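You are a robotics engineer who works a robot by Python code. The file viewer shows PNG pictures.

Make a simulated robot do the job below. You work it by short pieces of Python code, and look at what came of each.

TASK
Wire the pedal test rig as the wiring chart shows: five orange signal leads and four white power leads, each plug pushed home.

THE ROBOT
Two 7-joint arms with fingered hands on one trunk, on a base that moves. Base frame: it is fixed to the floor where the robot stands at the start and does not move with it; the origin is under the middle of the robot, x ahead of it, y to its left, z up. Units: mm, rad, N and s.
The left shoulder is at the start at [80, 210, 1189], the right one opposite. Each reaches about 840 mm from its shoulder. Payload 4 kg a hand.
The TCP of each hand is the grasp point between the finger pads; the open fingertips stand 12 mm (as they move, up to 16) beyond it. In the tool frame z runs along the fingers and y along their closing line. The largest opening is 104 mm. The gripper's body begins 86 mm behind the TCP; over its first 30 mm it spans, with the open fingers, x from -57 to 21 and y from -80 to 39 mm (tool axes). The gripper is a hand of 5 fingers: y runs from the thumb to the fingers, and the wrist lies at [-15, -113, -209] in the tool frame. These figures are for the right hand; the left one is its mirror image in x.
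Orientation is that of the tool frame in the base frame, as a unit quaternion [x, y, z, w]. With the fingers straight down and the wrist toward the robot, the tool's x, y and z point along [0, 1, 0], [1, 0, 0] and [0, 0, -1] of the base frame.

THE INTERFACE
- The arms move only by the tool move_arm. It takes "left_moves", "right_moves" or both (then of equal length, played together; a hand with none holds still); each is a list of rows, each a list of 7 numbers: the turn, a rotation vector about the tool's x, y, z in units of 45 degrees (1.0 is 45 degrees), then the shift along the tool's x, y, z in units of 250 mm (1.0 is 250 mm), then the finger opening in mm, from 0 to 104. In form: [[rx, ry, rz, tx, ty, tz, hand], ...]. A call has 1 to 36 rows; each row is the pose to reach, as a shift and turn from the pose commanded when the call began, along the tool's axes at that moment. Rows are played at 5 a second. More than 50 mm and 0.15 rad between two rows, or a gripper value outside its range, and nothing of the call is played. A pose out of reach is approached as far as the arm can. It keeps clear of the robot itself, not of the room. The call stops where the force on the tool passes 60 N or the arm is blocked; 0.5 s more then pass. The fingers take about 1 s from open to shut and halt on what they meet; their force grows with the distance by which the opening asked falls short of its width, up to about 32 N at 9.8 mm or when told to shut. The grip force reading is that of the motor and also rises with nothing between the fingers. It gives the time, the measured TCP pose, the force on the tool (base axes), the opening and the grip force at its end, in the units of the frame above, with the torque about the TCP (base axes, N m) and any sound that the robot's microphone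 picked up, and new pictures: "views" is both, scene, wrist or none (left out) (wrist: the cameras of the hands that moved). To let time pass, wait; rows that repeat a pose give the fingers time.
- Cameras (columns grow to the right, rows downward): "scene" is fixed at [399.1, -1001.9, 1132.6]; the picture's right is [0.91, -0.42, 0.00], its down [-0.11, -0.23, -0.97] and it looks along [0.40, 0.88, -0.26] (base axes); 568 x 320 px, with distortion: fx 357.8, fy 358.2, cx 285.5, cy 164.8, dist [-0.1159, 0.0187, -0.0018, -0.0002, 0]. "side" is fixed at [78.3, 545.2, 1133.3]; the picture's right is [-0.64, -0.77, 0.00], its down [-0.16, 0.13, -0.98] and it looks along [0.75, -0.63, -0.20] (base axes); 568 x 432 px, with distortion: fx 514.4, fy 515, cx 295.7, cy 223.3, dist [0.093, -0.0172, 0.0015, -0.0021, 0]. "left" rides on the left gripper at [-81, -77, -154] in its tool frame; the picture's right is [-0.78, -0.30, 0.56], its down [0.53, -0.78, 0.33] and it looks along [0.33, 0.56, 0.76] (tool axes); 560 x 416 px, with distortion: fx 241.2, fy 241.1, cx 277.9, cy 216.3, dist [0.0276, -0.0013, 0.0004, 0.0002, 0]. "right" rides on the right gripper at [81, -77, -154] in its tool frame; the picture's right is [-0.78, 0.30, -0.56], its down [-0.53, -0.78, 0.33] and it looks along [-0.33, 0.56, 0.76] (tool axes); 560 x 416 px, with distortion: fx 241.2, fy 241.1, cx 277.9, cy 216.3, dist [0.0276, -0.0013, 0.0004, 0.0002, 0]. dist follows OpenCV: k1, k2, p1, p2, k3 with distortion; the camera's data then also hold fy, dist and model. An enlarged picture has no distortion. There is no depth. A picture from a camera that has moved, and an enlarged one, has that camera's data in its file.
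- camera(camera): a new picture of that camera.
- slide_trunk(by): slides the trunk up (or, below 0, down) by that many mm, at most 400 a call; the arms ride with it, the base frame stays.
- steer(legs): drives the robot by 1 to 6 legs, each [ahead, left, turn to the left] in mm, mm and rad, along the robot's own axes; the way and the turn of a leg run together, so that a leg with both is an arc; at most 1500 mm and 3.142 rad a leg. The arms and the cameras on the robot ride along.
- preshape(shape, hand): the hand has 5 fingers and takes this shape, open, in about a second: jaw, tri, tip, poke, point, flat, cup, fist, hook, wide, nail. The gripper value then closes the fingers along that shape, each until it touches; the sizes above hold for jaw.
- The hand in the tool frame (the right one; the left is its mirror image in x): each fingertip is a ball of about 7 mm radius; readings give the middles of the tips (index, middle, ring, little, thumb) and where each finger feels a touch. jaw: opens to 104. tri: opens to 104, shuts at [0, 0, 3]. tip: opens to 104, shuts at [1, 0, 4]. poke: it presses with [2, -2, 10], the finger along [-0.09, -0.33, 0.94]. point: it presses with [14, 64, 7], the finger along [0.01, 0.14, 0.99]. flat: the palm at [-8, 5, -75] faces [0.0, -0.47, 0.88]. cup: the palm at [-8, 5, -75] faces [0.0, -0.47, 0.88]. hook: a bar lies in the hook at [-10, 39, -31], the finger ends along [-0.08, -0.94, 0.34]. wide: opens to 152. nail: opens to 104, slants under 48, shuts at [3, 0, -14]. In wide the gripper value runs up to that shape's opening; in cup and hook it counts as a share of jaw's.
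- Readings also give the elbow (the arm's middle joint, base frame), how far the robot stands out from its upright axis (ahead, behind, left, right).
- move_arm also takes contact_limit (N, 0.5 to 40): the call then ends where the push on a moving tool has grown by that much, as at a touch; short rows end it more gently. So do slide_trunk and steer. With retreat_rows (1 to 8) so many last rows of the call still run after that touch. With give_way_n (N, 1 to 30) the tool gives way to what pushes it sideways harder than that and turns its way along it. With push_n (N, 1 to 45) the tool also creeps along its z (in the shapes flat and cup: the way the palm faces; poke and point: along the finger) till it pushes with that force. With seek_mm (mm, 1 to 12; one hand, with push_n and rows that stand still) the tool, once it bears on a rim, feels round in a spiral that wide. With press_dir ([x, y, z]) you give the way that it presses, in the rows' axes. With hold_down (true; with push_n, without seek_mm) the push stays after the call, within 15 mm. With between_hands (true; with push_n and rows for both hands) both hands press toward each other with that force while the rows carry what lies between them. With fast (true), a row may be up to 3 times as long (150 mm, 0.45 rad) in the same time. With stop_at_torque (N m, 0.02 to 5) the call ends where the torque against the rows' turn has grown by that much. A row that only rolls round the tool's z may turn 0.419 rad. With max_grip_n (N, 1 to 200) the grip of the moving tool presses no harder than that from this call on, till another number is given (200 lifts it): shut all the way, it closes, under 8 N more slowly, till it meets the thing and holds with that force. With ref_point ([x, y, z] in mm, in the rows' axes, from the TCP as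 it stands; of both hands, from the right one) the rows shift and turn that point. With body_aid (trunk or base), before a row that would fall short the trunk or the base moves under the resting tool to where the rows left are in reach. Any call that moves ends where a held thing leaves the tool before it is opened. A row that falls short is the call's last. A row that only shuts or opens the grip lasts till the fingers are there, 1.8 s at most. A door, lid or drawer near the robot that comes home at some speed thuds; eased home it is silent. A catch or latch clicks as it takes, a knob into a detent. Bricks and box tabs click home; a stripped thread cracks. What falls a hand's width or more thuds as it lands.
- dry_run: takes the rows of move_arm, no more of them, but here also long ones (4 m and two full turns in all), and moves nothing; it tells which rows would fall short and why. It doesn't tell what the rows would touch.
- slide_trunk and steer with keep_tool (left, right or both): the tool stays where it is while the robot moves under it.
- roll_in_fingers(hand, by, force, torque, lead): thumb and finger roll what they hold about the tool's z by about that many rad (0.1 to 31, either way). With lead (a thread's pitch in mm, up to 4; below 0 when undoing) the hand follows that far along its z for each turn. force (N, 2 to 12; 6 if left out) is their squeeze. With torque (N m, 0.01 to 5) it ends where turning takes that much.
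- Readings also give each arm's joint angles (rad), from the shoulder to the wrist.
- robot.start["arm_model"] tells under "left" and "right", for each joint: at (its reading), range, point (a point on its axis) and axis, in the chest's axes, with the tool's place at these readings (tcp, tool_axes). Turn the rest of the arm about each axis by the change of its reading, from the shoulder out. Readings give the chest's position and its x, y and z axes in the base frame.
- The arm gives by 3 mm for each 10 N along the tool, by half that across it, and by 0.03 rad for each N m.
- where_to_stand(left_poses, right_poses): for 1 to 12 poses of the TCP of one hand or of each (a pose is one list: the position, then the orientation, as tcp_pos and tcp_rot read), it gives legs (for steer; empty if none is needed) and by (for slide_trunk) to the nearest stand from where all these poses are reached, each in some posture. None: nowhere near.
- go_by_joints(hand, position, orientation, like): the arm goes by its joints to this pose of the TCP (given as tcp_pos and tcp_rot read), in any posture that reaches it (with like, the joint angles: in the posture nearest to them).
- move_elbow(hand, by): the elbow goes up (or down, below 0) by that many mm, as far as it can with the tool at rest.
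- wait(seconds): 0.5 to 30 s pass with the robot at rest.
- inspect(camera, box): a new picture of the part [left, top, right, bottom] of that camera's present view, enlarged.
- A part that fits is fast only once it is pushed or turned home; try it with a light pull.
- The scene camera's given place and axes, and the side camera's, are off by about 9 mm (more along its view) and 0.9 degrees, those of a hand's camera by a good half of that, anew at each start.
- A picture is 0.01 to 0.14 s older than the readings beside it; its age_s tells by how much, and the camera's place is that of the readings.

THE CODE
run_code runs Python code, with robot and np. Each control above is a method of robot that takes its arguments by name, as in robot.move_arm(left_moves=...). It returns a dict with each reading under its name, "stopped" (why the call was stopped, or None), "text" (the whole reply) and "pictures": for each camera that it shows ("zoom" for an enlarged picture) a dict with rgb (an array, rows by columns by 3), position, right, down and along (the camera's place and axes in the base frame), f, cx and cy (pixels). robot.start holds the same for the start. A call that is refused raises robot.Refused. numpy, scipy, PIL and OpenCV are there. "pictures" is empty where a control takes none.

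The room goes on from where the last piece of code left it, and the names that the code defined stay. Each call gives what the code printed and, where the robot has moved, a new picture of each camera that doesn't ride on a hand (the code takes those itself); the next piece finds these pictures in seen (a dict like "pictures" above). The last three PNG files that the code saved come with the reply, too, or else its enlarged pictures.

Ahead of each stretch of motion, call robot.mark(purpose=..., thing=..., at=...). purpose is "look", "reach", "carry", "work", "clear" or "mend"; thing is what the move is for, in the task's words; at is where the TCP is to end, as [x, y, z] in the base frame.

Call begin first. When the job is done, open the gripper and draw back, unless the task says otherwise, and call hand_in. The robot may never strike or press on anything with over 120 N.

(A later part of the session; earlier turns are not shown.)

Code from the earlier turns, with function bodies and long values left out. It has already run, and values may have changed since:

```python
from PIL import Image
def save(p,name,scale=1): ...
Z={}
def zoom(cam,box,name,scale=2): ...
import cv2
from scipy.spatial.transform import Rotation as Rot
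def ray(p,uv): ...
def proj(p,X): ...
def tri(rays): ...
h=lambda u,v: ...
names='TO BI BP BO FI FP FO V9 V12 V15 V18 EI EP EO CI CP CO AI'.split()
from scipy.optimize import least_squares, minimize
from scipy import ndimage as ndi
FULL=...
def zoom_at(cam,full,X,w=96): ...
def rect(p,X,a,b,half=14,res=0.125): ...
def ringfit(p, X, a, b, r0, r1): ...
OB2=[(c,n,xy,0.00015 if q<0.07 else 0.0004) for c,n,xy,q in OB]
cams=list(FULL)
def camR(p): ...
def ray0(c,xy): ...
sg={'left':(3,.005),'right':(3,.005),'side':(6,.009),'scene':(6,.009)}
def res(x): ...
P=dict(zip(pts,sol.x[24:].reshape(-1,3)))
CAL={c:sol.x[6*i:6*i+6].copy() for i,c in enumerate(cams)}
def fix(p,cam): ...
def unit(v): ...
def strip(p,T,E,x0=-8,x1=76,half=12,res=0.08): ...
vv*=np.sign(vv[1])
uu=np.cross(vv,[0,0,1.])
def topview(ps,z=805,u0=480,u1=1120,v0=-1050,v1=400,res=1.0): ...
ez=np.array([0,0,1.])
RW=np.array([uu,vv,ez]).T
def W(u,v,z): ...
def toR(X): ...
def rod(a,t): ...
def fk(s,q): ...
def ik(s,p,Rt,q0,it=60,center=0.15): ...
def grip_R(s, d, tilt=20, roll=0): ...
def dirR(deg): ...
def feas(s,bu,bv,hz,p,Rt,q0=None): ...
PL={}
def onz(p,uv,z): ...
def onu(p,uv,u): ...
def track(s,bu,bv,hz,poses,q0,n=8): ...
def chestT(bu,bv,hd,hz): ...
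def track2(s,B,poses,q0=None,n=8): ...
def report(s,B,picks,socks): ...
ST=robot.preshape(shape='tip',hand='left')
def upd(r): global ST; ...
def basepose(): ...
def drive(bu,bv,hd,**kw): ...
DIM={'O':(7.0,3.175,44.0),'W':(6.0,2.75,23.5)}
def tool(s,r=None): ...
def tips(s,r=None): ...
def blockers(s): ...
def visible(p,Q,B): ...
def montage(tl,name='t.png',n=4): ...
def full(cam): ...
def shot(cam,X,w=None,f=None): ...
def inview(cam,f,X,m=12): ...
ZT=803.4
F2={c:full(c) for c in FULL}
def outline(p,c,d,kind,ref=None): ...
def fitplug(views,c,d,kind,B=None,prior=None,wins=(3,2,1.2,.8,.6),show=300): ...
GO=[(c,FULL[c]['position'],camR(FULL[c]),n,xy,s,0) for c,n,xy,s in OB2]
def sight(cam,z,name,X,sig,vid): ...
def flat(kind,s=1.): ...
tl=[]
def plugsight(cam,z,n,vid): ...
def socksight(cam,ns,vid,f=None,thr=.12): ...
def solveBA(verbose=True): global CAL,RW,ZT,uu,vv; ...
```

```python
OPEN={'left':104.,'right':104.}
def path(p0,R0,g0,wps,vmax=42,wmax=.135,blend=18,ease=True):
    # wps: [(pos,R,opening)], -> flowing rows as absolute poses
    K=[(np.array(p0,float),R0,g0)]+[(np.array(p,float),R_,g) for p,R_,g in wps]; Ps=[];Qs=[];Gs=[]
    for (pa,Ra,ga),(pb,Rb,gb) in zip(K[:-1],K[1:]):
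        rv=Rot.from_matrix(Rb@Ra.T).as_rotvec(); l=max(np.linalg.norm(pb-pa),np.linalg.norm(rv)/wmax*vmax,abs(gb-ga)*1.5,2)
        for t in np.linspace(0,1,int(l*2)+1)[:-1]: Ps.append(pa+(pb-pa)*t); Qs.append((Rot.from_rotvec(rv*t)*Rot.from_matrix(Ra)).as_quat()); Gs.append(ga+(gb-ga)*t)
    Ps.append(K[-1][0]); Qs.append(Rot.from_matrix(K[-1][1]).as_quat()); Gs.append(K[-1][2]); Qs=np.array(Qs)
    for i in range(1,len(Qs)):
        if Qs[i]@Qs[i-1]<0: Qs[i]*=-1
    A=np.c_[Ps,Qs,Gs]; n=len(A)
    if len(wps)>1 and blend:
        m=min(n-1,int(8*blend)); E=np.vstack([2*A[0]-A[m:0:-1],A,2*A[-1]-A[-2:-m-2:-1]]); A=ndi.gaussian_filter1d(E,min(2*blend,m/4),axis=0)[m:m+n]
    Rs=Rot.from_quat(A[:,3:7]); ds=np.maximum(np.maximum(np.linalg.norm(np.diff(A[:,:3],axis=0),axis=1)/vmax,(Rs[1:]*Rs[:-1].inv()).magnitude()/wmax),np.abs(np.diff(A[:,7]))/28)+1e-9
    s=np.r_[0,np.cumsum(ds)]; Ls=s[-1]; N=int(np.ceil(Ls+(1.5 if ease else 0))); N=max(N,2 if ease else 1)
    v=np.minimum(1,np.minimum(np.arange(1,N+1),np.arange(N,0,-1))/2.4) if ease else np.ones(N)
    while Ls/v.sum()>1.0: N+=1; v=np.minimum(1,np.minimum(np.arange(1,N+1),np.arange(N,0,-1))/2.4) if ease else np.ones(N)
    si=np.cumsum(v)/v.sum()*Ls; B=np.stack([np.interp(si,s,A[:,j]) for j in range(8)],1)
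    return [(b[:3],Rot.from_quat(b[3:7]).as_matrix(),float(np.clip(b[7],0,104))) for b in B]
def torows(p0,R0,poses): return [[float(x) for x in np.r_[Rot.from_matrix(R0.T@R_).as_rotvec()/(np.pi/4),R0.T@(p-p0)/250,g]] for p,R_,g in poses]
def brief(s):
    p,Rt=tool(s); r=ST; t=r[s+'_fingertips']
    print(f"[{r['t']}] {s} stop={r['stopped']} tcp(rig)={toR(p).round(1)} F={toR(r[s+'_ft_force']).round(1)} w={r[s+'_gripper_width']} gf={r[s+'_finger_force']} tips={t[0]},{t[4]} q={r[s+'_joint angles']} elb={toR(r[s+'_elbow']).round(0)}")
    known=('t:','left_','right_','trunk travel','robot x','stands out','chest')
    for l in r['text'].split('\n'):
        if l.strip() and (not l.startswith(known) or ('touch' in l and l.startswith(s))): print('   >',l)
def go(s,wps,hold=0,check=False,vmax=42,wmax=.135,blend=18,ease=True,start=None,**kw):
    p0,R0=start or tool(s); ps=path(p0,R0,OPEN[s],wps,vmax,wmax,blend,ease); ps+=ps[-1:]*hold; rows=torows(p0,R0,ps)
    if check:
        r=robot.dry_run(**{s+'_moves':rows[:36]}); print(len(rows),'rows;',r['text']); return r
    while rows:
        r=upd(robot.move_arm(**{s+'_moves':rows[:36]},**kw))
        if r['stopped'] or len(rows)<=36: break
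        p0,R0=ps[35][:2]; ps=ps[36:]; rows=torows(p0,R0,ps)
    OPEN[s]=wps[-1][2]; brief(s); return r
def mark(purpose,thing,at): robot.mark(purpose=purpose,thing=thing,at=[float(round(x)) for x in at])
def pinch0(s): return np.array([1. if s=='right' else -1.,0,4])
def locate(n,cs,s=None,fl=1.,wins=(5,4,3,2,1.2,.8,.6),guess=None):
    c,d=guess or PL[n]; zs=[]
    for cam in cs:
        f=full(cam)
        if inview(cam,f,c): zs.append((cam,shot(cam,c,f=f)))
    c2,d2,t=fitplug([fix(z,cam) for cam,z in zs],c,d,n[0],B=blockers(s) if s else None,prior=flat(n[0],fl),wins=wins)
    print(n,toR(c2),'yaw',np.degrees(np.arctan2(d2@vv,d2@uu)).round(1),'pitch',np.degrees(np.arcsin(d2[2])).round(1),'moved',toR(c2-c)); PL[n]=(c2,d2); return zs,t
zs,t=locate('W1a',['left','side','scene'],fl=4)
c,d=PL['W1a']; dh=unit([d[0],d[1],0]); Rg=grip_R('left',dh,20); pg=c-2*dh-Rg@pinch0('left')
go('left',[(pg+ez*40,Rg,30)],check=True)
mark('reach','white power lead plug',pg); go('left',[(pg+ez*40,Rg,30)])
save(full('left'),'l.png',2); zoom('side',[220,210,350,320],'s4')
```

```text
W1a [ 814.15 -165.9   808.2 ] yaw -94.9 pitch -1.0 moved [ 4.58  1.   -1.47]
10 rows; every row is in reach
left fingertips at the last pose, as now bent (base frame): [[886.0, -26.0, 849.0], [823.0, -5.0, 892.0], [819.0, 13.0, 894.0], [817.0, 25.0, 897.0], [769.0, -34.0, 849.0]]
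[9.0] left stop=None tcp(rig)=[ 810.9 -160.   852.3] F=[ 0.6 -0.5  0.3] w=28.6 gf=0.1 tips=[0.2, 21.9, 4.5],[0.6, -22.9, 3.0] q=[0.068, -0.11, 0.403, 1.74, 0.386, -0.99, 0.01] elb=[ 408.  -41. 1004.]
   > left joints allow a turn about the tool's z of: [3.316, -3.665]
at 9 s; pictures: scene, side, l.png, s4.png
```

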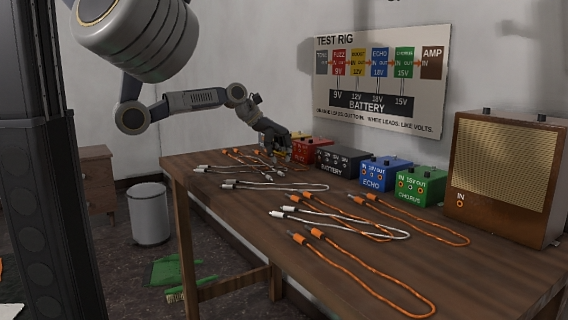

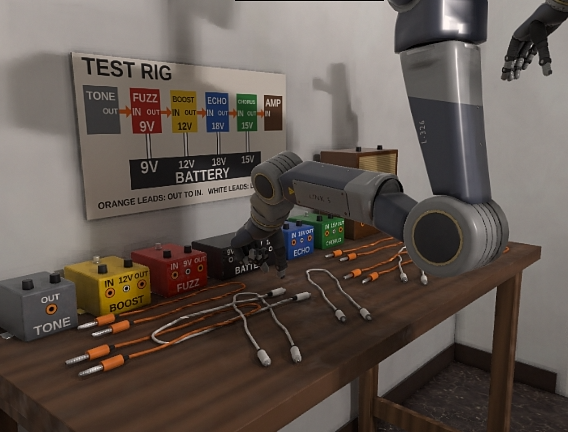

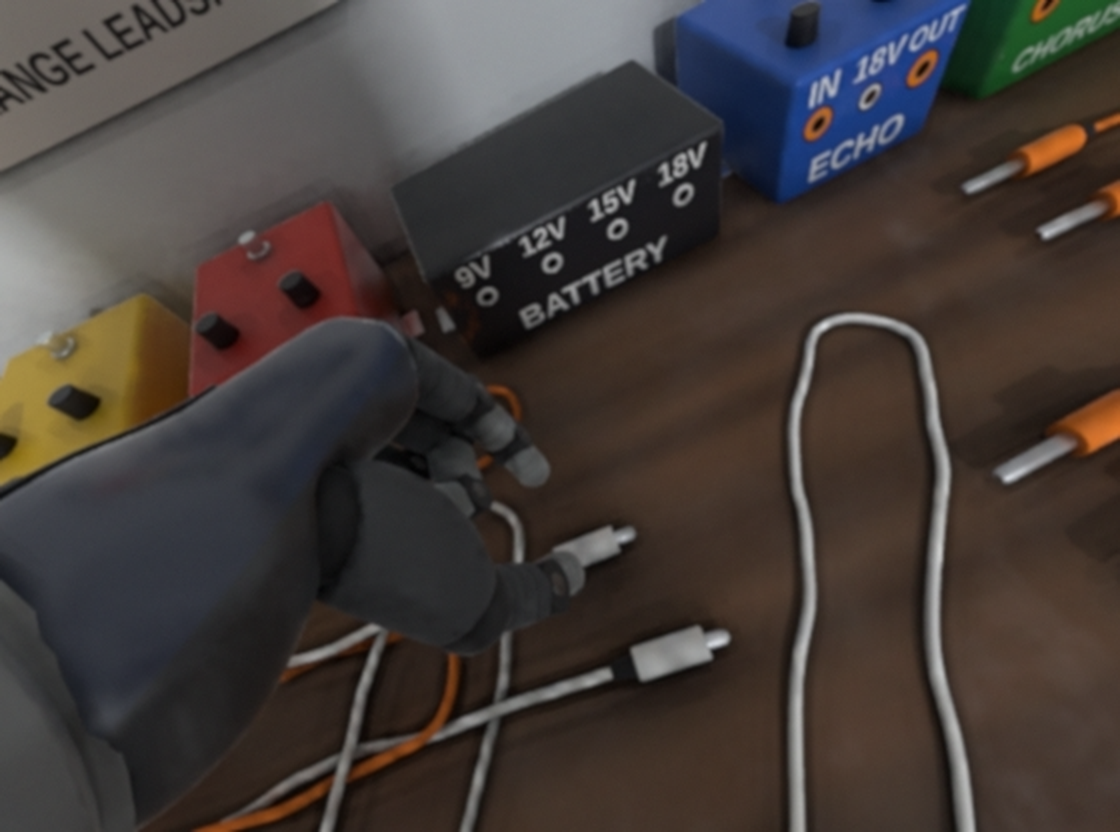

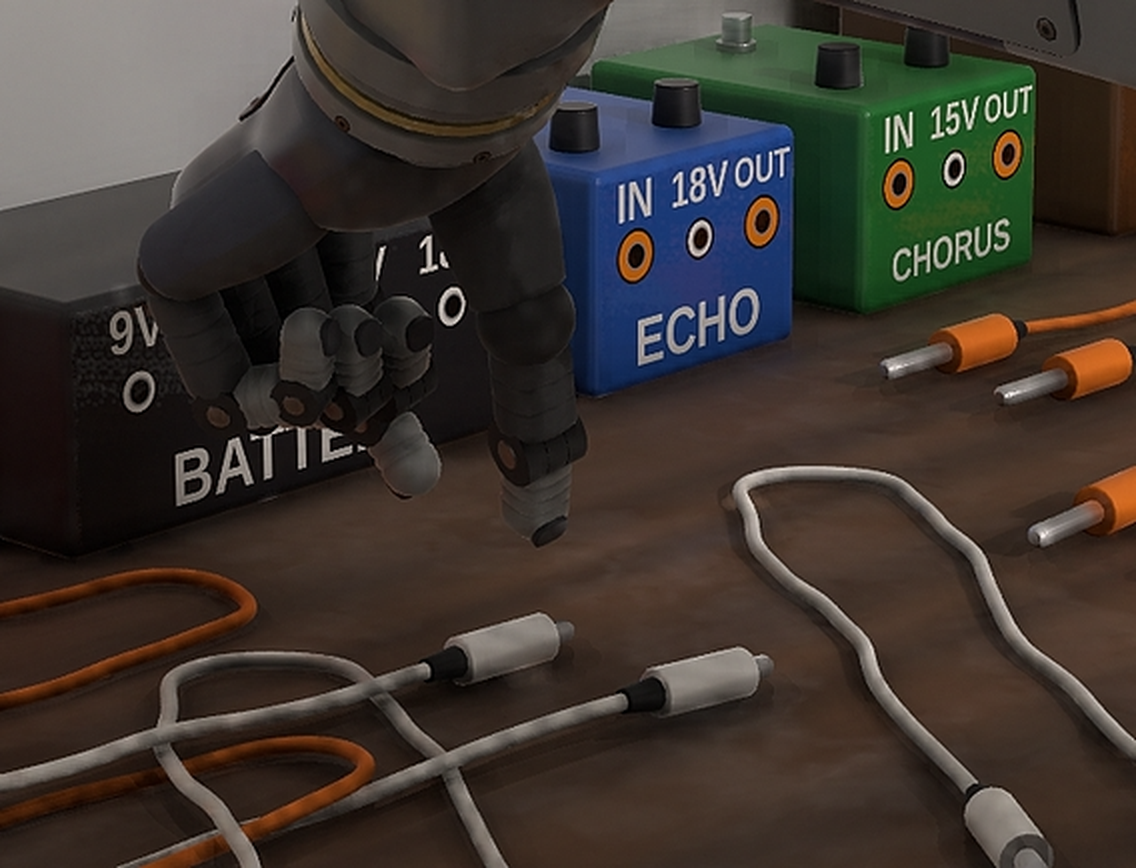

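```python
import inspect as _i
NOM=np.cumsum([0,95,30,30,70,30,30,80,40,40,40,80,30,30,70,30,30,105.])
def solveBA(verbose=True):
    global CAL,ZT,uu,vv,RW
    ns=sorted({o[3] for o in GO}); ix={n:i for i,n in enumerate(ns)}; vs=sorted({(o[0],o[6]) for o in GO if o[0] in('left','right')},key=lambda v:v[1]); iv={v:i for i,v in enumerate(vs)}
    ci=np.array([cams.index(o[0]) for o in GO]); pos=np.array([o[1] for o in GO]); Rn=np.array([o[2] for o in GO]); pi=np.array([ix[o[3]] for o in GO]); xy=np.array([o[4] for o in GO]); s=np.array([o[5] for o in GO]); vi=np.array([iv.get((o[0],o[6]),len(vs)) for o in GO])
    X0=np.array([P[n] if n in P else KNOWN[n][0] if n in KNOWN else PL[n[:3]][0] for n in ns]); nv=len(vs); si=[ix[n] for n in names]; fl=[n for n in ns if n[-1]=='c' and n[:2]!='W1']; fi=[ix[n] for n in fl]; fr=np.array([DIM[n[0]][0] for n in fl])
    kn=[n for n in ns if n in KNOWN]; ki=[ix[n] for n in kn]; kX=np.array([KNOWN[n][0] for n in kn]).reshape(-1,3); ks=np.array([KNOWN[n][1] for n in kn]).reshape(-1,1)
    sgc=np.array([[sg[c][0]]*3+[sg[c][1]]*3 for c in cams]); sgv=np.array([.25]*3+[.0012]*3)
    def f(x):
        C=x[:24].reshape(4,6); V=np.vstack([x[24:24+6*nv].reshape(nv,6),np.zeros(6)]); X=x[24+6*nv:].reshape(-1,3); T=C[ci]+V[vi]
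        d=np.einsum('nji,nj->ni',Rn,X[pi]-pos)-T[:,:3]; d=Rot.from_rotvec(-T[:,3:]).apply(d)
        zf=X[fi,2]-fr; Sx=X[si]; a_=unit(Sx[-1]-Sx[0]); e=Sx-NOM[:,None]*a_; e=e-e.mean(0)
        return np.concatenate([((d[:,:2]/d[:,2:]-xy)/s[:,None]).ravel(),(C/sgc).ravel(),(V[:-1]/sgv).ravel(),(Sx[:,2]-Sx[:,2].mean())/.05,(zf-zf.mean())/.15,(e[:,:2]/.15).ravel(),((X[ki]-kX)/ks).ravel(),[(zf.mean()-z_)/s_ for z_,s_ in ZOBS]])
    so=least_squares(f,np.r_[np.concatenate([CAL[c] for c in cams]),np.zeros(6*nv),X0.ravel()],loss='soft_l1',f_scale=2,x_scale='jac',max_nfev=40)
    CAL={c:so.x[6*i:6*i+6].copy() for i,c in enumerate(cams)}; X=so.x[24+6*nv:].reshape(-1,3); P.update(dict(zip(ns,X))); ZT=float((X[fi,2]-fr).mean())
    Sx=X[si]; vv=unit(np.r_[np.linalg.svd(Sx[:,:2]-Sx[:,:2].mean(0))[2][0],0]); vv*=np.sign(vv[1]); uu=np.cross(vv,ez); RW=np.array([uu,vv,ez]).T
    sd=np.sqrt(np.diag(np.linalg.inv(so.jac.T@so.jac)))
    if verbose:
        print('cost',round(so.cost,1),len(so.fun),'ZT',round(ZT,2),'yaw',np.degrees(np.arctan2(uu[1],uu[0])).round(3))
        for i,c in enumerate(cams): print(c,CAL[c][:3],np.degrees(CAL[c][3:]),'sd',sd[6*i:6*i+3])
        print('views',[(v,so.x[24+6*i:27+6*i].round(1).tolist(),(so.x[27+6*i:30+6*i]*1e3).round(1).tolist()) for v,i in iv.items()][-5:])
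        print('sockets u',toR(Sx)[:,0].mean().round(2),'z',Sx[:,2].mean().round(2),'v0',(toR(Sx)[:,1]+NOM).mean().round(2),'sd',sd[24+6*nv:].reshape(-1,3)[ix['V9']])
KNOWN={}; ZOBS=[]; tl=[]
socksight('left',['V9','V12','V15','V18','EI','EP','EO','CI'],2)
for n in ('W1b','O3a','O3b'): plugsight('left',shot('left',PL[n][0]),n,2)
solveBA()
def showtips(s,cs,sz=330):
    T=tips(s); out=[]
    for cam in cs:
        for k in (0,4):
            p=fix(shot(cam,T[k],96),cam); m=proj(p,T[k]); kk=p['f']/((T[k]-p['position'])@p['along']); sc_=sz/(kk*36)
            im=cv2.warpAffine(p['rgb'],np.array([[sc_,0,sz/2-sc_*m[0]],[0,sc_,sz/2-sc_*m[1]]]),(sz,sz),flags=cv2.INTER_CUBIC); im=(255*(im/255.)**.6).astype(np.uint8)
            cv2.circle(im,(sz//2,sz//2),int(7*sz/36),(0,255,0),1,cv2.LINE_AA); out.append(im)
    return out
montage(showtips('left',['left','side','scene']),n=3)
```

```text
left V9:[ 4.02 -1.48]/0.01 V12:[ 3.9  -1.46]/0.00 V15:[ 3.79 -1.47]/0.00 V18:[ 3.71 -1.36]/0.01 EI:[ 3.57 -1.22]/0.02 EP:[ 3.42 -1.22]/0.02 EO:[ 3.46 -1.22]/0.03
left W1b [ 2.46 -3.42 -0.44] [-0.03 -0.    0.06]
left O3a [ 4.29  3.31 -1.34] [-0.01 -0.   -0.  ]
left O3b [ 3.85  7.58 -1.85] [-0.03 -0.    0.03]
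cost 214.9 542 ZT 799.97 yaw 9.151
left [8.63 4.19 4.81] [-0.28 -0.14 -0.07] sd [1.24 1.18 1.78]
right [-2.48  1.65 -0.3 ] [ 0.14 -0.17  0.02] sd [1.09 1.3  1.7 ]
side [ 2.72 -4.46  4.88] [-0.07  0.04 -0.22] sd [1.88 1.59 1.63]
scene [-0.13  2.01 -4.09] [-0.75 -0.09  0.01] sd [1.38 1.64 1.27]
views [(('right', 0), [0.1, 0.0, -0.2], [1.6, -0.9, 0.1]), (('left', 0), [-0.2, 0.0, 0.0], [-0.8, -2.5, -2.1]), (('right', 1), [-0.1, -0.0, 0.2], [-1.4, 0.7, -0.1]), (('left', 1), [0.1, 0.1, 0.2], [-0.3, 1.0, 0.6]), (('left', 2), [0.1, -0.1, -0.2], [0.9, 0.7, 1.1])]
sockets u 948.13 z 841.7 v0 185.48 sd [1.49 1.29 1.58]
at 9 s; pictures: t.png
```

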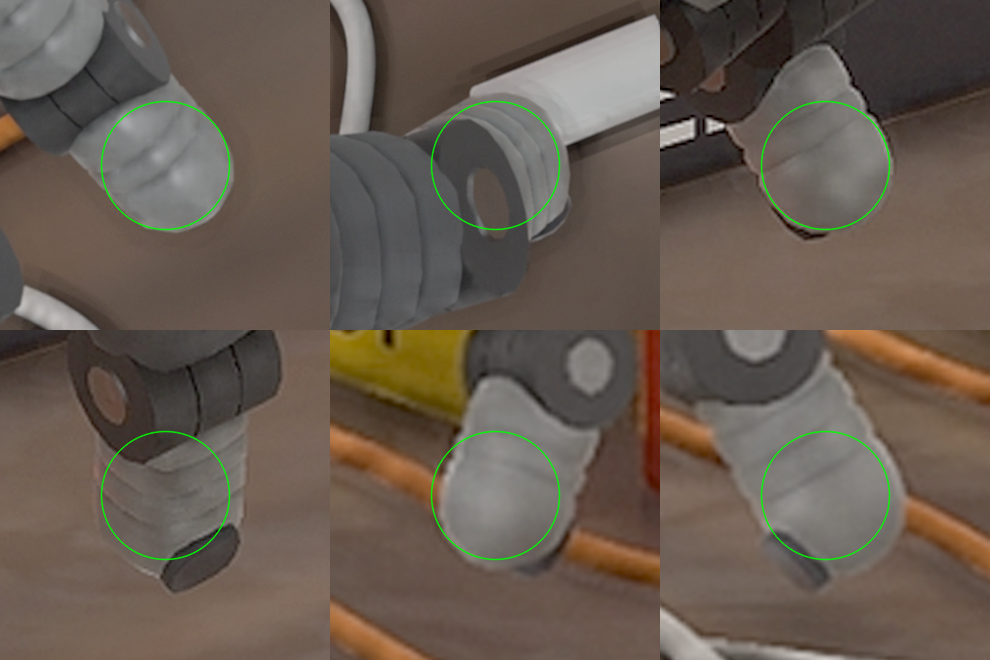

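```python
def resid():
    out=[]
    for o in GO:
        c=CAL[o[0]]; d=Rot.from_rotvec(-c[3:]).apply(o[2].T@(P[o[3]]-o[1])-c[:3]); out.append((o[0],o[6],o[3],((d[:2]/d[2]-o[4])*d[2]).round(1).tolist()))
    return out
print([r for r in resid() if np.abs(r[3]).max()>0.9 and r[0] in('side','scene') or r[1]==2])
GO[:]=[o for o in GO if not(o[6]==2 and o[3]=='O3bc')]; solveBA()
print((toR(np.array([P[n] for n in names]))[:,1]+NOM).round(2))
PL['W1a']=(P['W1ac'],PL['W1a'][1]); zs,t=locate('W1a',['left','side','scene'],'left',fl=4); montage(t)
c,d=PL['W1a']; dh=unit([d[0],d[1],0]); Rg=grip_R('left',dh,20); pg=c-2*dh-Rg@pinch0('left'); print(toR(pg))
go('left',[(pg+ez*10,Rg,26)]); 
go('left',[(pg-ez*1,Rg,26)],vmax=2.5,ease=False,contact_limit=2.5)
print(toR(tips('left')[[0,4]]),toR(c))
zoom('side',[240,250,336,322],'s4')
```

```text
[('scene', 0, 'O1bt', [0.3, -1.0]), ('scene', 0, 'W2at', [1.2, -0.5]), ('scene', 0, 'W3be', [1.1, 0.4]), ('scene', 0, 'O3at', [0.6, -2.1]), ('scene', 0, 'O3bt', [0.5, -1.4]), ('left', 2, 'V9', [0.4, -0.4]), ('left', 2, 'V12', [0.5, -0.4]), ('left', 2, 'V15', [0.5, -0.5]), ('left', 2, 'V18', [0.6, -0.4]), ('left', 2, 'EI', [0.7, -0.5]), ('left', 2, 'EP', [0.7, -0.5]), ('left', 2, 'EO', [0.8, -0.5]), ('left', 2, 'W1bc', [-7.5, 2.4]), ('left', 2, 'O3ac', [-2.5, 1.2]), ('left', 2, 'O3bc', [1.1, -0.5])]
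cost 207.6 540 ZT 800.95 yaw 9.166
left [8.14 4.81 4.37] [-0.24 -0.22 -0.08] sd [1.36 1.23 1.8 ]
right [-2.39  0.62 -1.27] [ 0.11 -0.2  -0.02] sd [1.11 1.37 1.78]
side [ 2.23 -5.87  4.03] [-0.11  0.04 -0.27] sd [1.88 1.66 1.71]
scene [-0.04  0.39 -3.52] [-0.79 -0.12  0.05] sd [1.39 1.75 1.34]
views [(('right', 0), [0.1, 0.0, -0.2], [1.7, -0.9, 0.2]), (('left', 0), [-0.2, -0.1, 0.1], [-1.4, -1.9, -2.4]), (('right', 1), [-0.1, -0.0, 0.2], [-1.5, 0.7, -0.2]), (('left', 1), [0.1, 0.1, -0.0], [-0.9, 1.6, 0.6]), (('left', 2), [0.1, 0.0, -0.1], [2.7, -0.0, 1.2])]
sockets u 948.1 z 842.38 v0 186.17 sd [1.5  1.43 1.66]
[186.19 186.21 186.17 186.26 186.14 186.1  186.19 186.15 186.12 186.1  186.2  186.18 186.18 186.25 186.05 186.14 186.2  186.21]
W1a [ 806.35 -166.85  807.14] yaw -94.8 pitch -1.2 moved [-0.56  0.52  0.29]
[ 806.7  -162.55  810.56]
[10.0] left stop=None tcp(rig)=[ 807.6 -164.   819.9] F=[ 0.1 -0.8 -0.8] w=26.8 gf=0.0 tips=[0.6, 20.6, 4.1],[0.5, -21.3, 3.1] q=[0.061, -0.129, 0.391, 1.649, 0.415, -0.888, -0.017] elb=[ 401.  -38. 1005.]
   > left joints allow a turn about the tool's z of: [2.967, -3.491]
[11.7] left stop=stopped in row 5 (left hand): the force on the tool changed by as much as was asked; the commanded pose now lies on the row's line, as far along as the tool got tcp(rig)=[ 809.7 -163.5  812.1] F=[0.4 0.1 1.6] w=26.8 gf=0.0 tips=[0.6, 20.6, 4.1],[0.5, -21.3, 3.1] q=[0.059, -0.133, 0.387, 1.625, 0.419, -0.855, -0.028] elb=[ 404.  -38. 1006.]
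   > left_touch: [-, -, -, -, [5.1, -21.9, 11.2]]
   > left joints allow a turn about the tool's z of: [2.967, -3.316]
   > stopped in row 5 (left hand): the force on the tool changed by as much as was asked; the commanded pose now lies on the row's line, as far along as the tool got
[[ 830.17 -166.05  808.12]
 [ 788.44 -162.26  808.93]] [ 806.35 -166.85  807.14]
at 12 s; pictures: scene, side, t.png, s4.png
```

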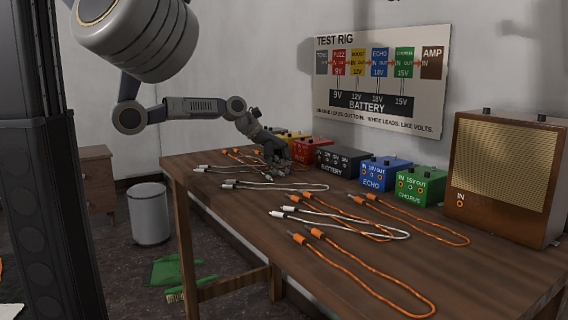

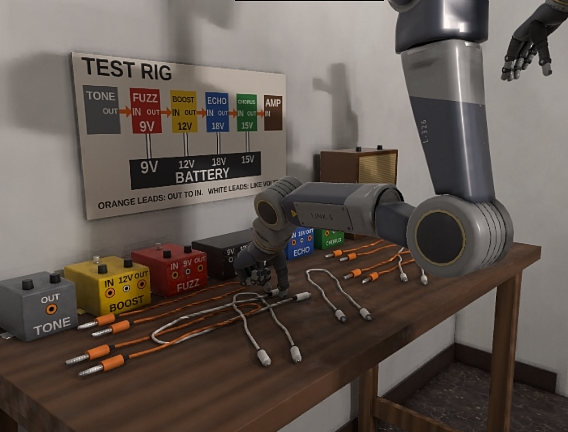

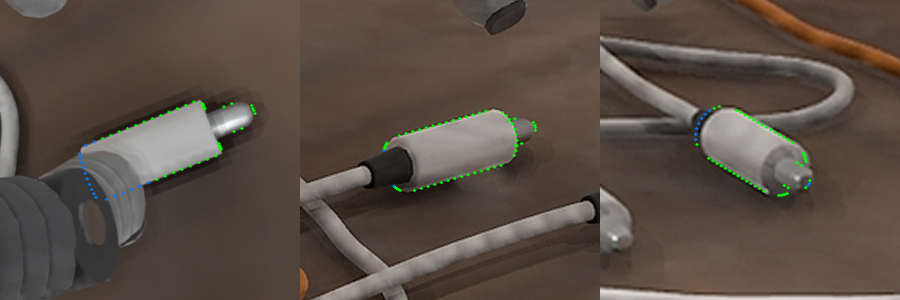

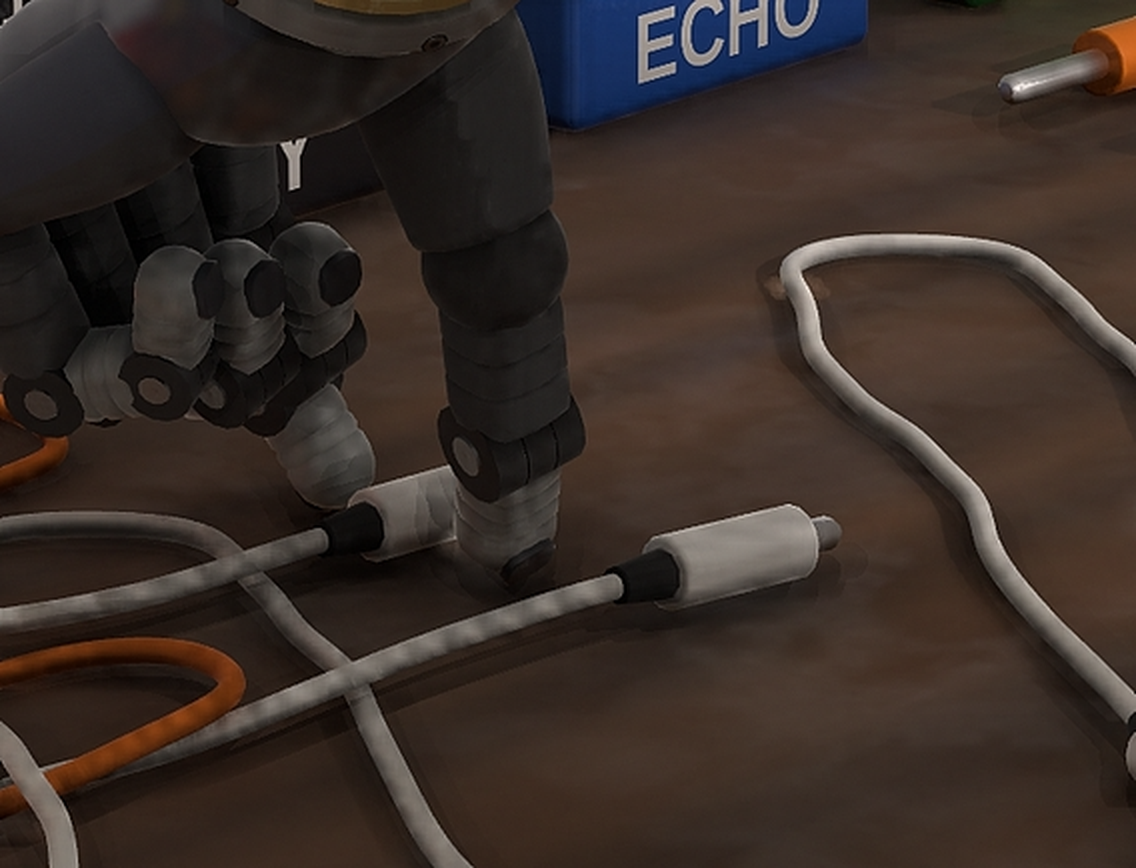

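```python
GO[:]=[o for o in GO if not(o[6]==2 and o[3] in('W1bc','O3ac'))]; ZOBS[:]=[(799.9,.4)]; solveBA()
def grip(s,g,n=1,**kw):
    upd(robot.move_arm(**{s+'_moves':[[0,0,0,0,0,0,float(g)]]*n},**kw)); OPEN[s]=g; brief(s)
grip('left',0,max_grip_n=12)
zoom('side',[240,250,336,322],'s4'); save(shot('left',tool('left')[0],140),'l.png',2)
```

```text
cost 49.6 537 ZT 799.87 yaw 9.182
left [8.28 4.16 4.93] [-0.3  -0.15 -0.09] sd [1.14 1.18 0.9 ]
right [-2.73  1.61 -0.26] [ 0.18 -0.17  0.02] sd [0.88 1.31 0.93]
side [ 2.96 -3.97  4.79] [-0.04  0.01 -0.2 ] sd [1.73 0.77 1.35]
scene [ 0.18  2.27 -3.76] [-0.73 -0.11 -0.03] sd [1.36 0.72 1.19]
views [(('right', 0), [0.1, 0.0, -0.2], [1.6, -0.7, 0.0]), (('left', 0), [-0.2, 0.1, 0.0], [-0.7, -2.4, -1.9]), (('right', 1), [-0.1, -0.0, 0.2], [-1.3, 0.5, -0.0]), (('left', 1), [0.1, 0.1, 0.1], [-0.6, 0.8, 0.7]), (('left', 2), [0.1, -0.1, -0.1], [1.2, 0.8, 0.7])]
sockets u 948.22 z 841.82 v0 185.39 sd [1.34 1.26 0.43]
[12.6] left stop=None tcp(rig)=[ 809.6 -163.8  812.5] F=[-0.2  0.8  2.4] w=2.1 gf=5.2 tips=[-0.5, 9.0, 5.2],[-0.5, -14.0, 2.8] q=[0.061, -0.133, 0.387, 1.627, 0.419, -0.855, -0.028] elb=[ 404.  -38. 1006.]
   > left_touch: [[0.4, 4.2, 6.3], -, -, -, [1.9, -10.4, 7.5]]
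   > left joints allow a turn about the tool's z of: [2.967, -3.316]
at 13 s; pictures: scene, side, s4.png, l.png
```

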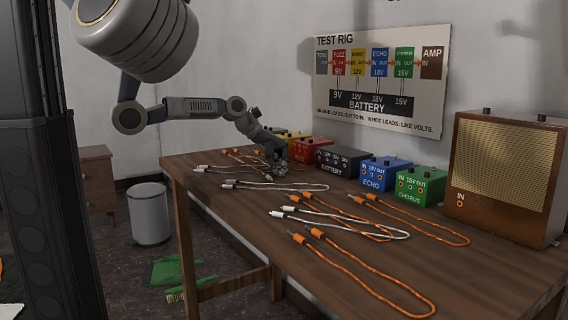

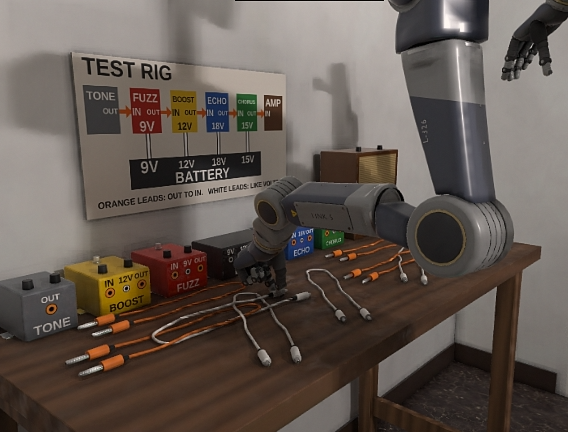

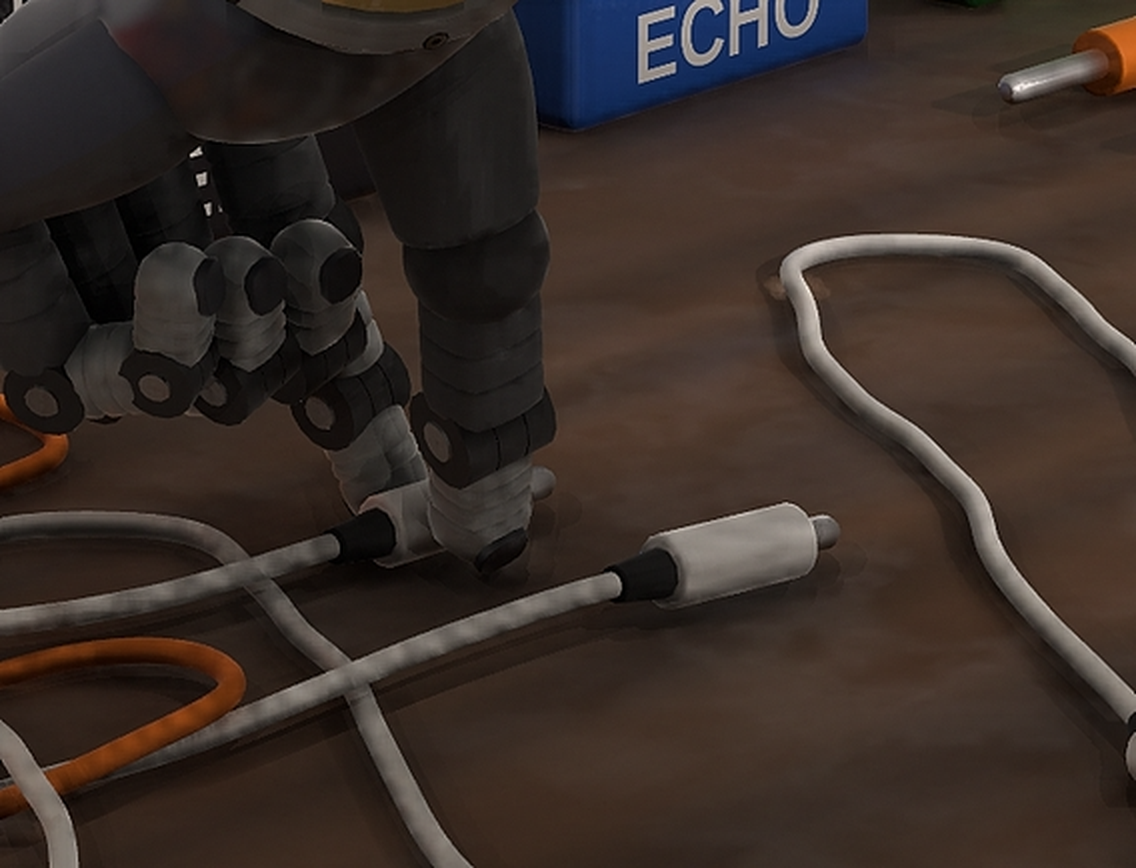

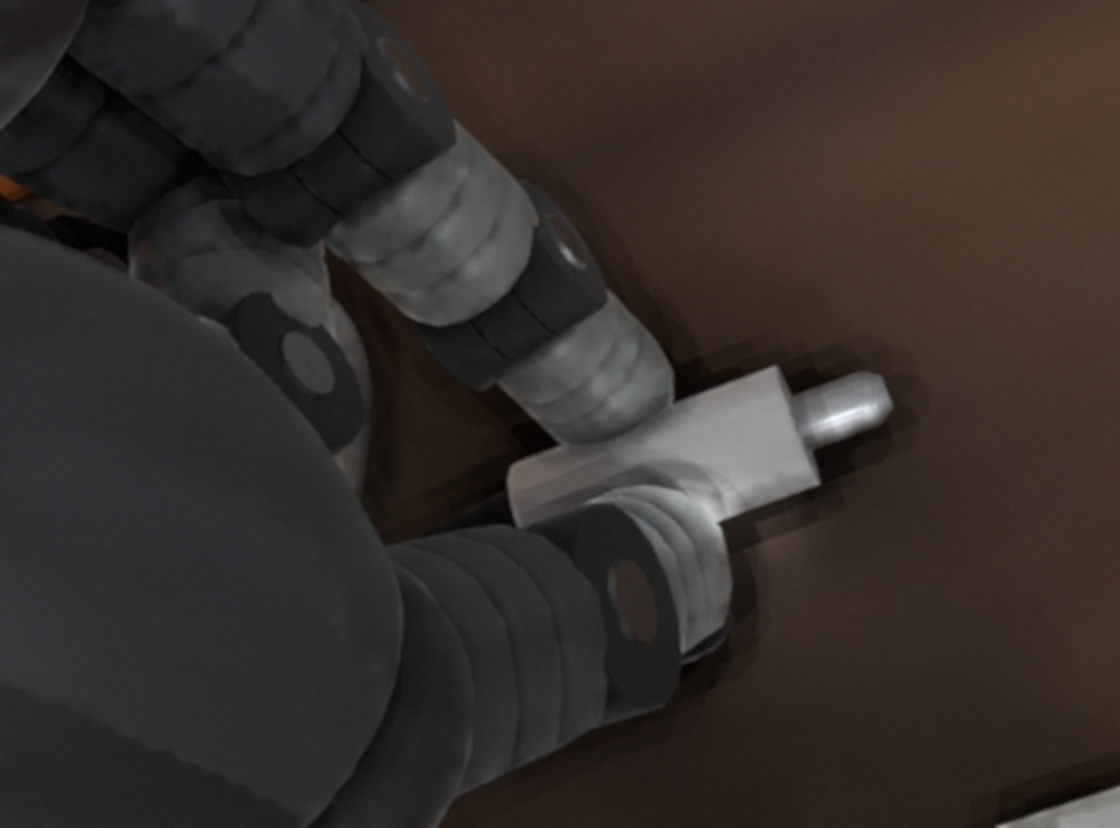

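```python
HELD={}
def held(s,kind,cs,guess=None,wins=(4,3,2,1.2,.8,.6),show=330):
    p,Rt=tool(s); T=tips(s); sx=1 if s=='right' else -1
    if guess is None: guess=HELD.get(s)
    c=p+Rt@guess[0]; d=Rt@guess[1]; zs=[]
    for cam in cs:
        f=full(cam)
        if inview(cam,f,c): zs.append(fix(shot(cam,c+d*(10 if kind=='O' else 2),f=f),cam))
    mid=(T[0]+T[4])/2
    def prior(cc,dd):
        e=(mid-cc)-((mid-cc)@dd)*dd; return np.array([e@Rt[:,1]/1.5,e@np.cross(dd,Rt[:,1])/4])
    c,d,t=fitplug(zs,c,d,kind,B=blockers(s),prior=prior,wins=wins,show=show)
    HELD[s]=(Rt.T@(c-p),Rt.T@d); hd=HELD[s][1]
    print('in hand c',HELD[s][0],'tilt',np.degrees(np.arctan2(hd[2],hd[0]*sx)).round(1),'skew',np.degrees(np.arcsin(hd[1])).round(1),'| rig c',toR(c),'tip',toR(c+d*DIM[kind][2]),'yaw',np.degrees(np.arctan2(d@vv,d@uu)).round(1),'pitch',np.degrees(np.arcsin(d[2])).round(1))
    return c,d,t
p,Rt=tool('left'); HELD['left']=(Rt.T@(PL['W1a'][0]-p),Rt.T@PL['W1a'][1]); c,d,t0=held('left','W',['left','side','scene'])
mark('carry','white power lead plug',P['FP']-uu*18)
go('left',[(p+ez*35,Rt,0)],vmax=9,hold=1)
c,d,t=held('left','W',['left','side','scene']); montage(t0+t,n=3)
```

```text
in hand c [-4.18 -6.92  7.52] tilt 18.1 skew -2.9 | rig c [ 802.21 -169.68  806.84] tip [ 799.05 -192.95  807.65] yaw -97.7 pitch 2.0
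[15.8] left stop=None tcp(rig)=[ 807.5 -161.5  847.2] F=[-0.  -0.1  0.5] w=2.6 gf=12.0 tips=[-1.6, 5.4, 5.6],[0.5, -12.5, 2.5] q=[0.068, -0.127, 0.394, 1.737, 0.394, -0.967, 0.012] elb=[ 401.  -38. 1004.]
   > left_touch: [[-1.6, 2.1, 6.5], -, -, -, [-0.7, -7.4, 4.9]]
   > left joints allow a turn about the tool's z of: [3.316, -3.665]
in hand c [-4.11 -5.54  8.03] tilt 17.6 skew -3.9 | rig c [ 801.41 -167.64  841.04] tip [ 797.83 -190.84  842.04] yaw -98.8 pitch 2.4
at 16 s; pictures: scene, side, t.png
```

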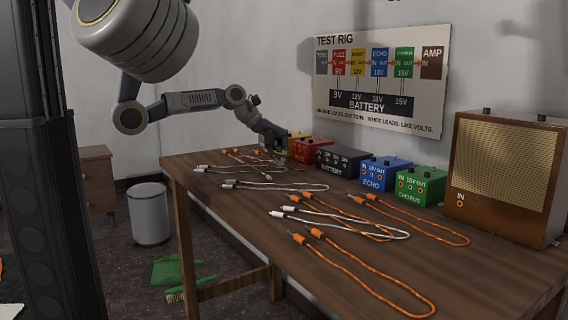

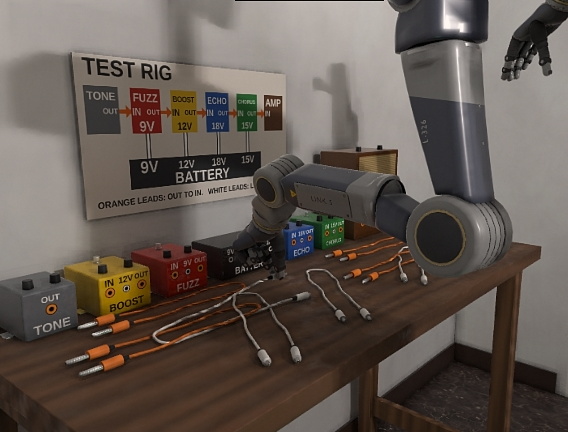

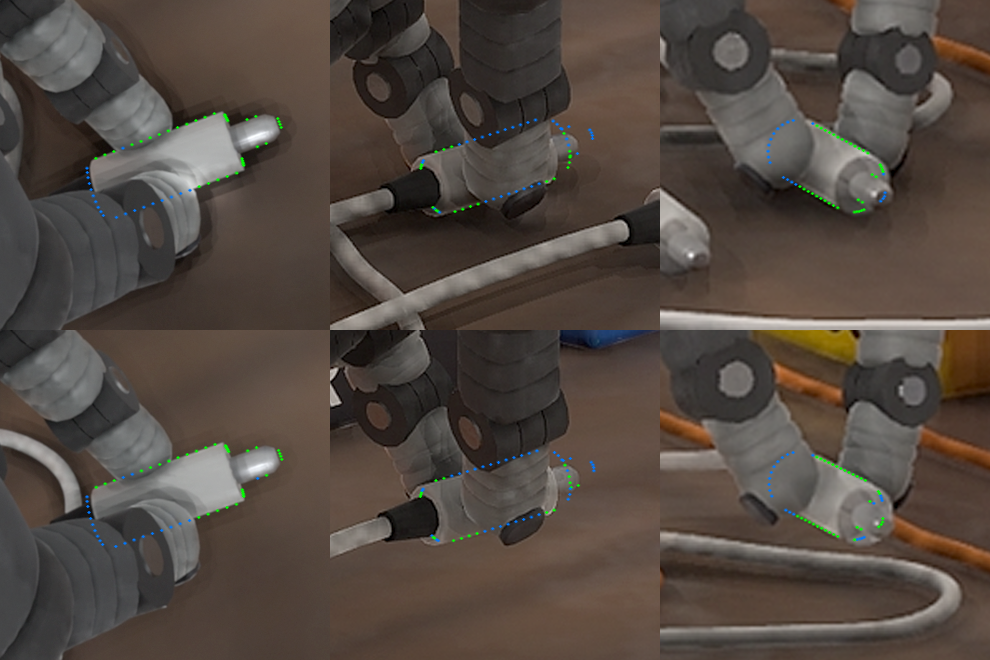

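```python
zs={cam:fix(shot(cam,c),cam) for cam in ('left','side','scene')}
def overlay(p,c,d,kind,sz=560,span=56,T=None):
    k=p['f']/((c-p['position'])@p['along']); m=proj(p,c+d*(12 if kind=='O' else 2)); sc_=sz/(k*span*(1.4 if kind=='O' else 1)); A=np.array([[sc_,0,sz/2-sc_*m[0]],[0,sc_,sz/2-sc_*m[1]]])
    im=(255*(cv2.warpAffine(p['rgb'],A,(sz,sz),flags=cv2.INTER_CUBIC)/255.)**.7).astype(np.uint8)
    for q_ in proj(p,outline(p,c,d,kind)[0])@A[:,:2].T+A[:,2]: cv2.circle(im,(int(q_[0]*16),int(q_[1]*16)),18,(0,255,0),-1,cv2.LINE_AA,4)
    if T is not None:
        for X,r in zip(T,(7,8.3)): q_=proj(p,X)@A[:,:2].T+A[:,2]; cv2.circle(im,(int(q_[0]),int(q_[1])),int(r*p['f']/((X-p['position'])@p['along'])*sc_),(255,0,255),1,cv2.LINE_AA)
    return im
montage([overlay(zs[k],c,d,'W',480,T=tips('left')[[0,4]]) for k in zs],n=3)
socksight('left',['V9','V12','V15','V18','EI','EP'],3)
print(tool('left')[0],full('left')['position'], tool('left')[1].T@(full('left')['position']-tool('left')[0]))
```

```text
left V9:[-1.27 -2.76]/0.00 V12:[-1.44 -2.83]/0.00 V15:[-1.62 -2.89]/0.00 V18:[-1.82 -2.87]/0.01 EI:[-2.24 -2.86]/0.02 EP:[-2.32 -2.91]/0.02
[822.9 -30.6 847.2] [ 748.3  -59.6 1018.3] [ -80.66  -75.9  -153.02]
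at 16 s; pictures: t.png
```

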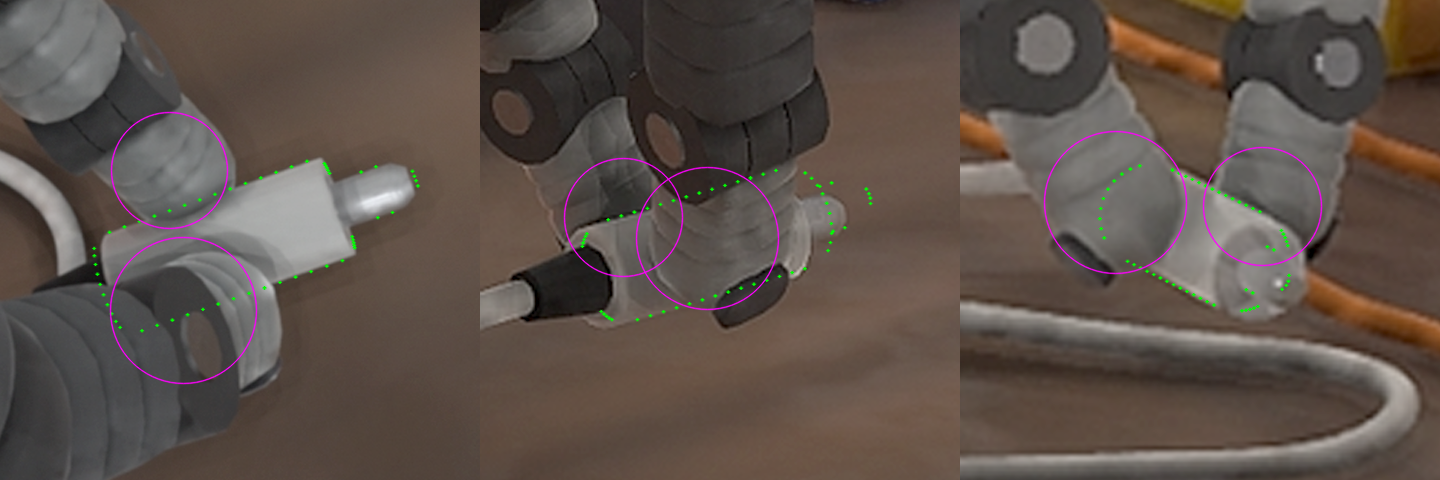

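```python
r=robot.camera(camera='left'); print(r.keys()); print(r['text'])
for i in range(3):
    r=robot.camera(camera='left'); p_=r['pictures']['left']; print(r.get('t'),r.get('left_tcp_pos'),r.get('left_tcp_rot'),r.get('left_fingertips'),p_['position'],p_['along'].tolist())
print(ST['t'],ST['left_tcp_pos'],ST['left_tcp_rot'])
print(robot.dry_run(left_moves=[[0,0,0,0,0,0,0]]))
```

```text
dict_keys(['stopped', 'text', 'taken', 'pictures'])
taken
None None None None [ 748.3  -59.6 1018.3] [0.5518, 0.094, -0.8286]
None None None None [ 748.3  -59.6 1018.3] [0.5518, 0.094, -0.8286]
None None None None [ 748.3  -59.6 1018.3] [0.5518, 0.094, -0.8286]
15.8 [822.9, -30.6, 847.2] [0.67, 0.722, -0.117, 0.129]
{'stopped': None, 'text': 'every row is in reach\nleft fingertips at the last pose, as now bent (base frame): [[830.0, -33.0, 843.0], [819.0, -3.0, 898.0], [815.0, 14.0, 899.0], [814.0, 27.0, 900.0], [811.0, -33.0, 844.0]]', 'every row is in reach': '', 'left fingertips at the last pose, as now bent (base frame)': [[830.0, -33.0, 843.0], [819.0, -3.0, 898.0], [815.0, 14.0, 899.0], [814.0, 27.0, 900.0], [811.0, -33.0, 844.0]], 'pictures': {}}
at 16 s; pictures: scene, side
```

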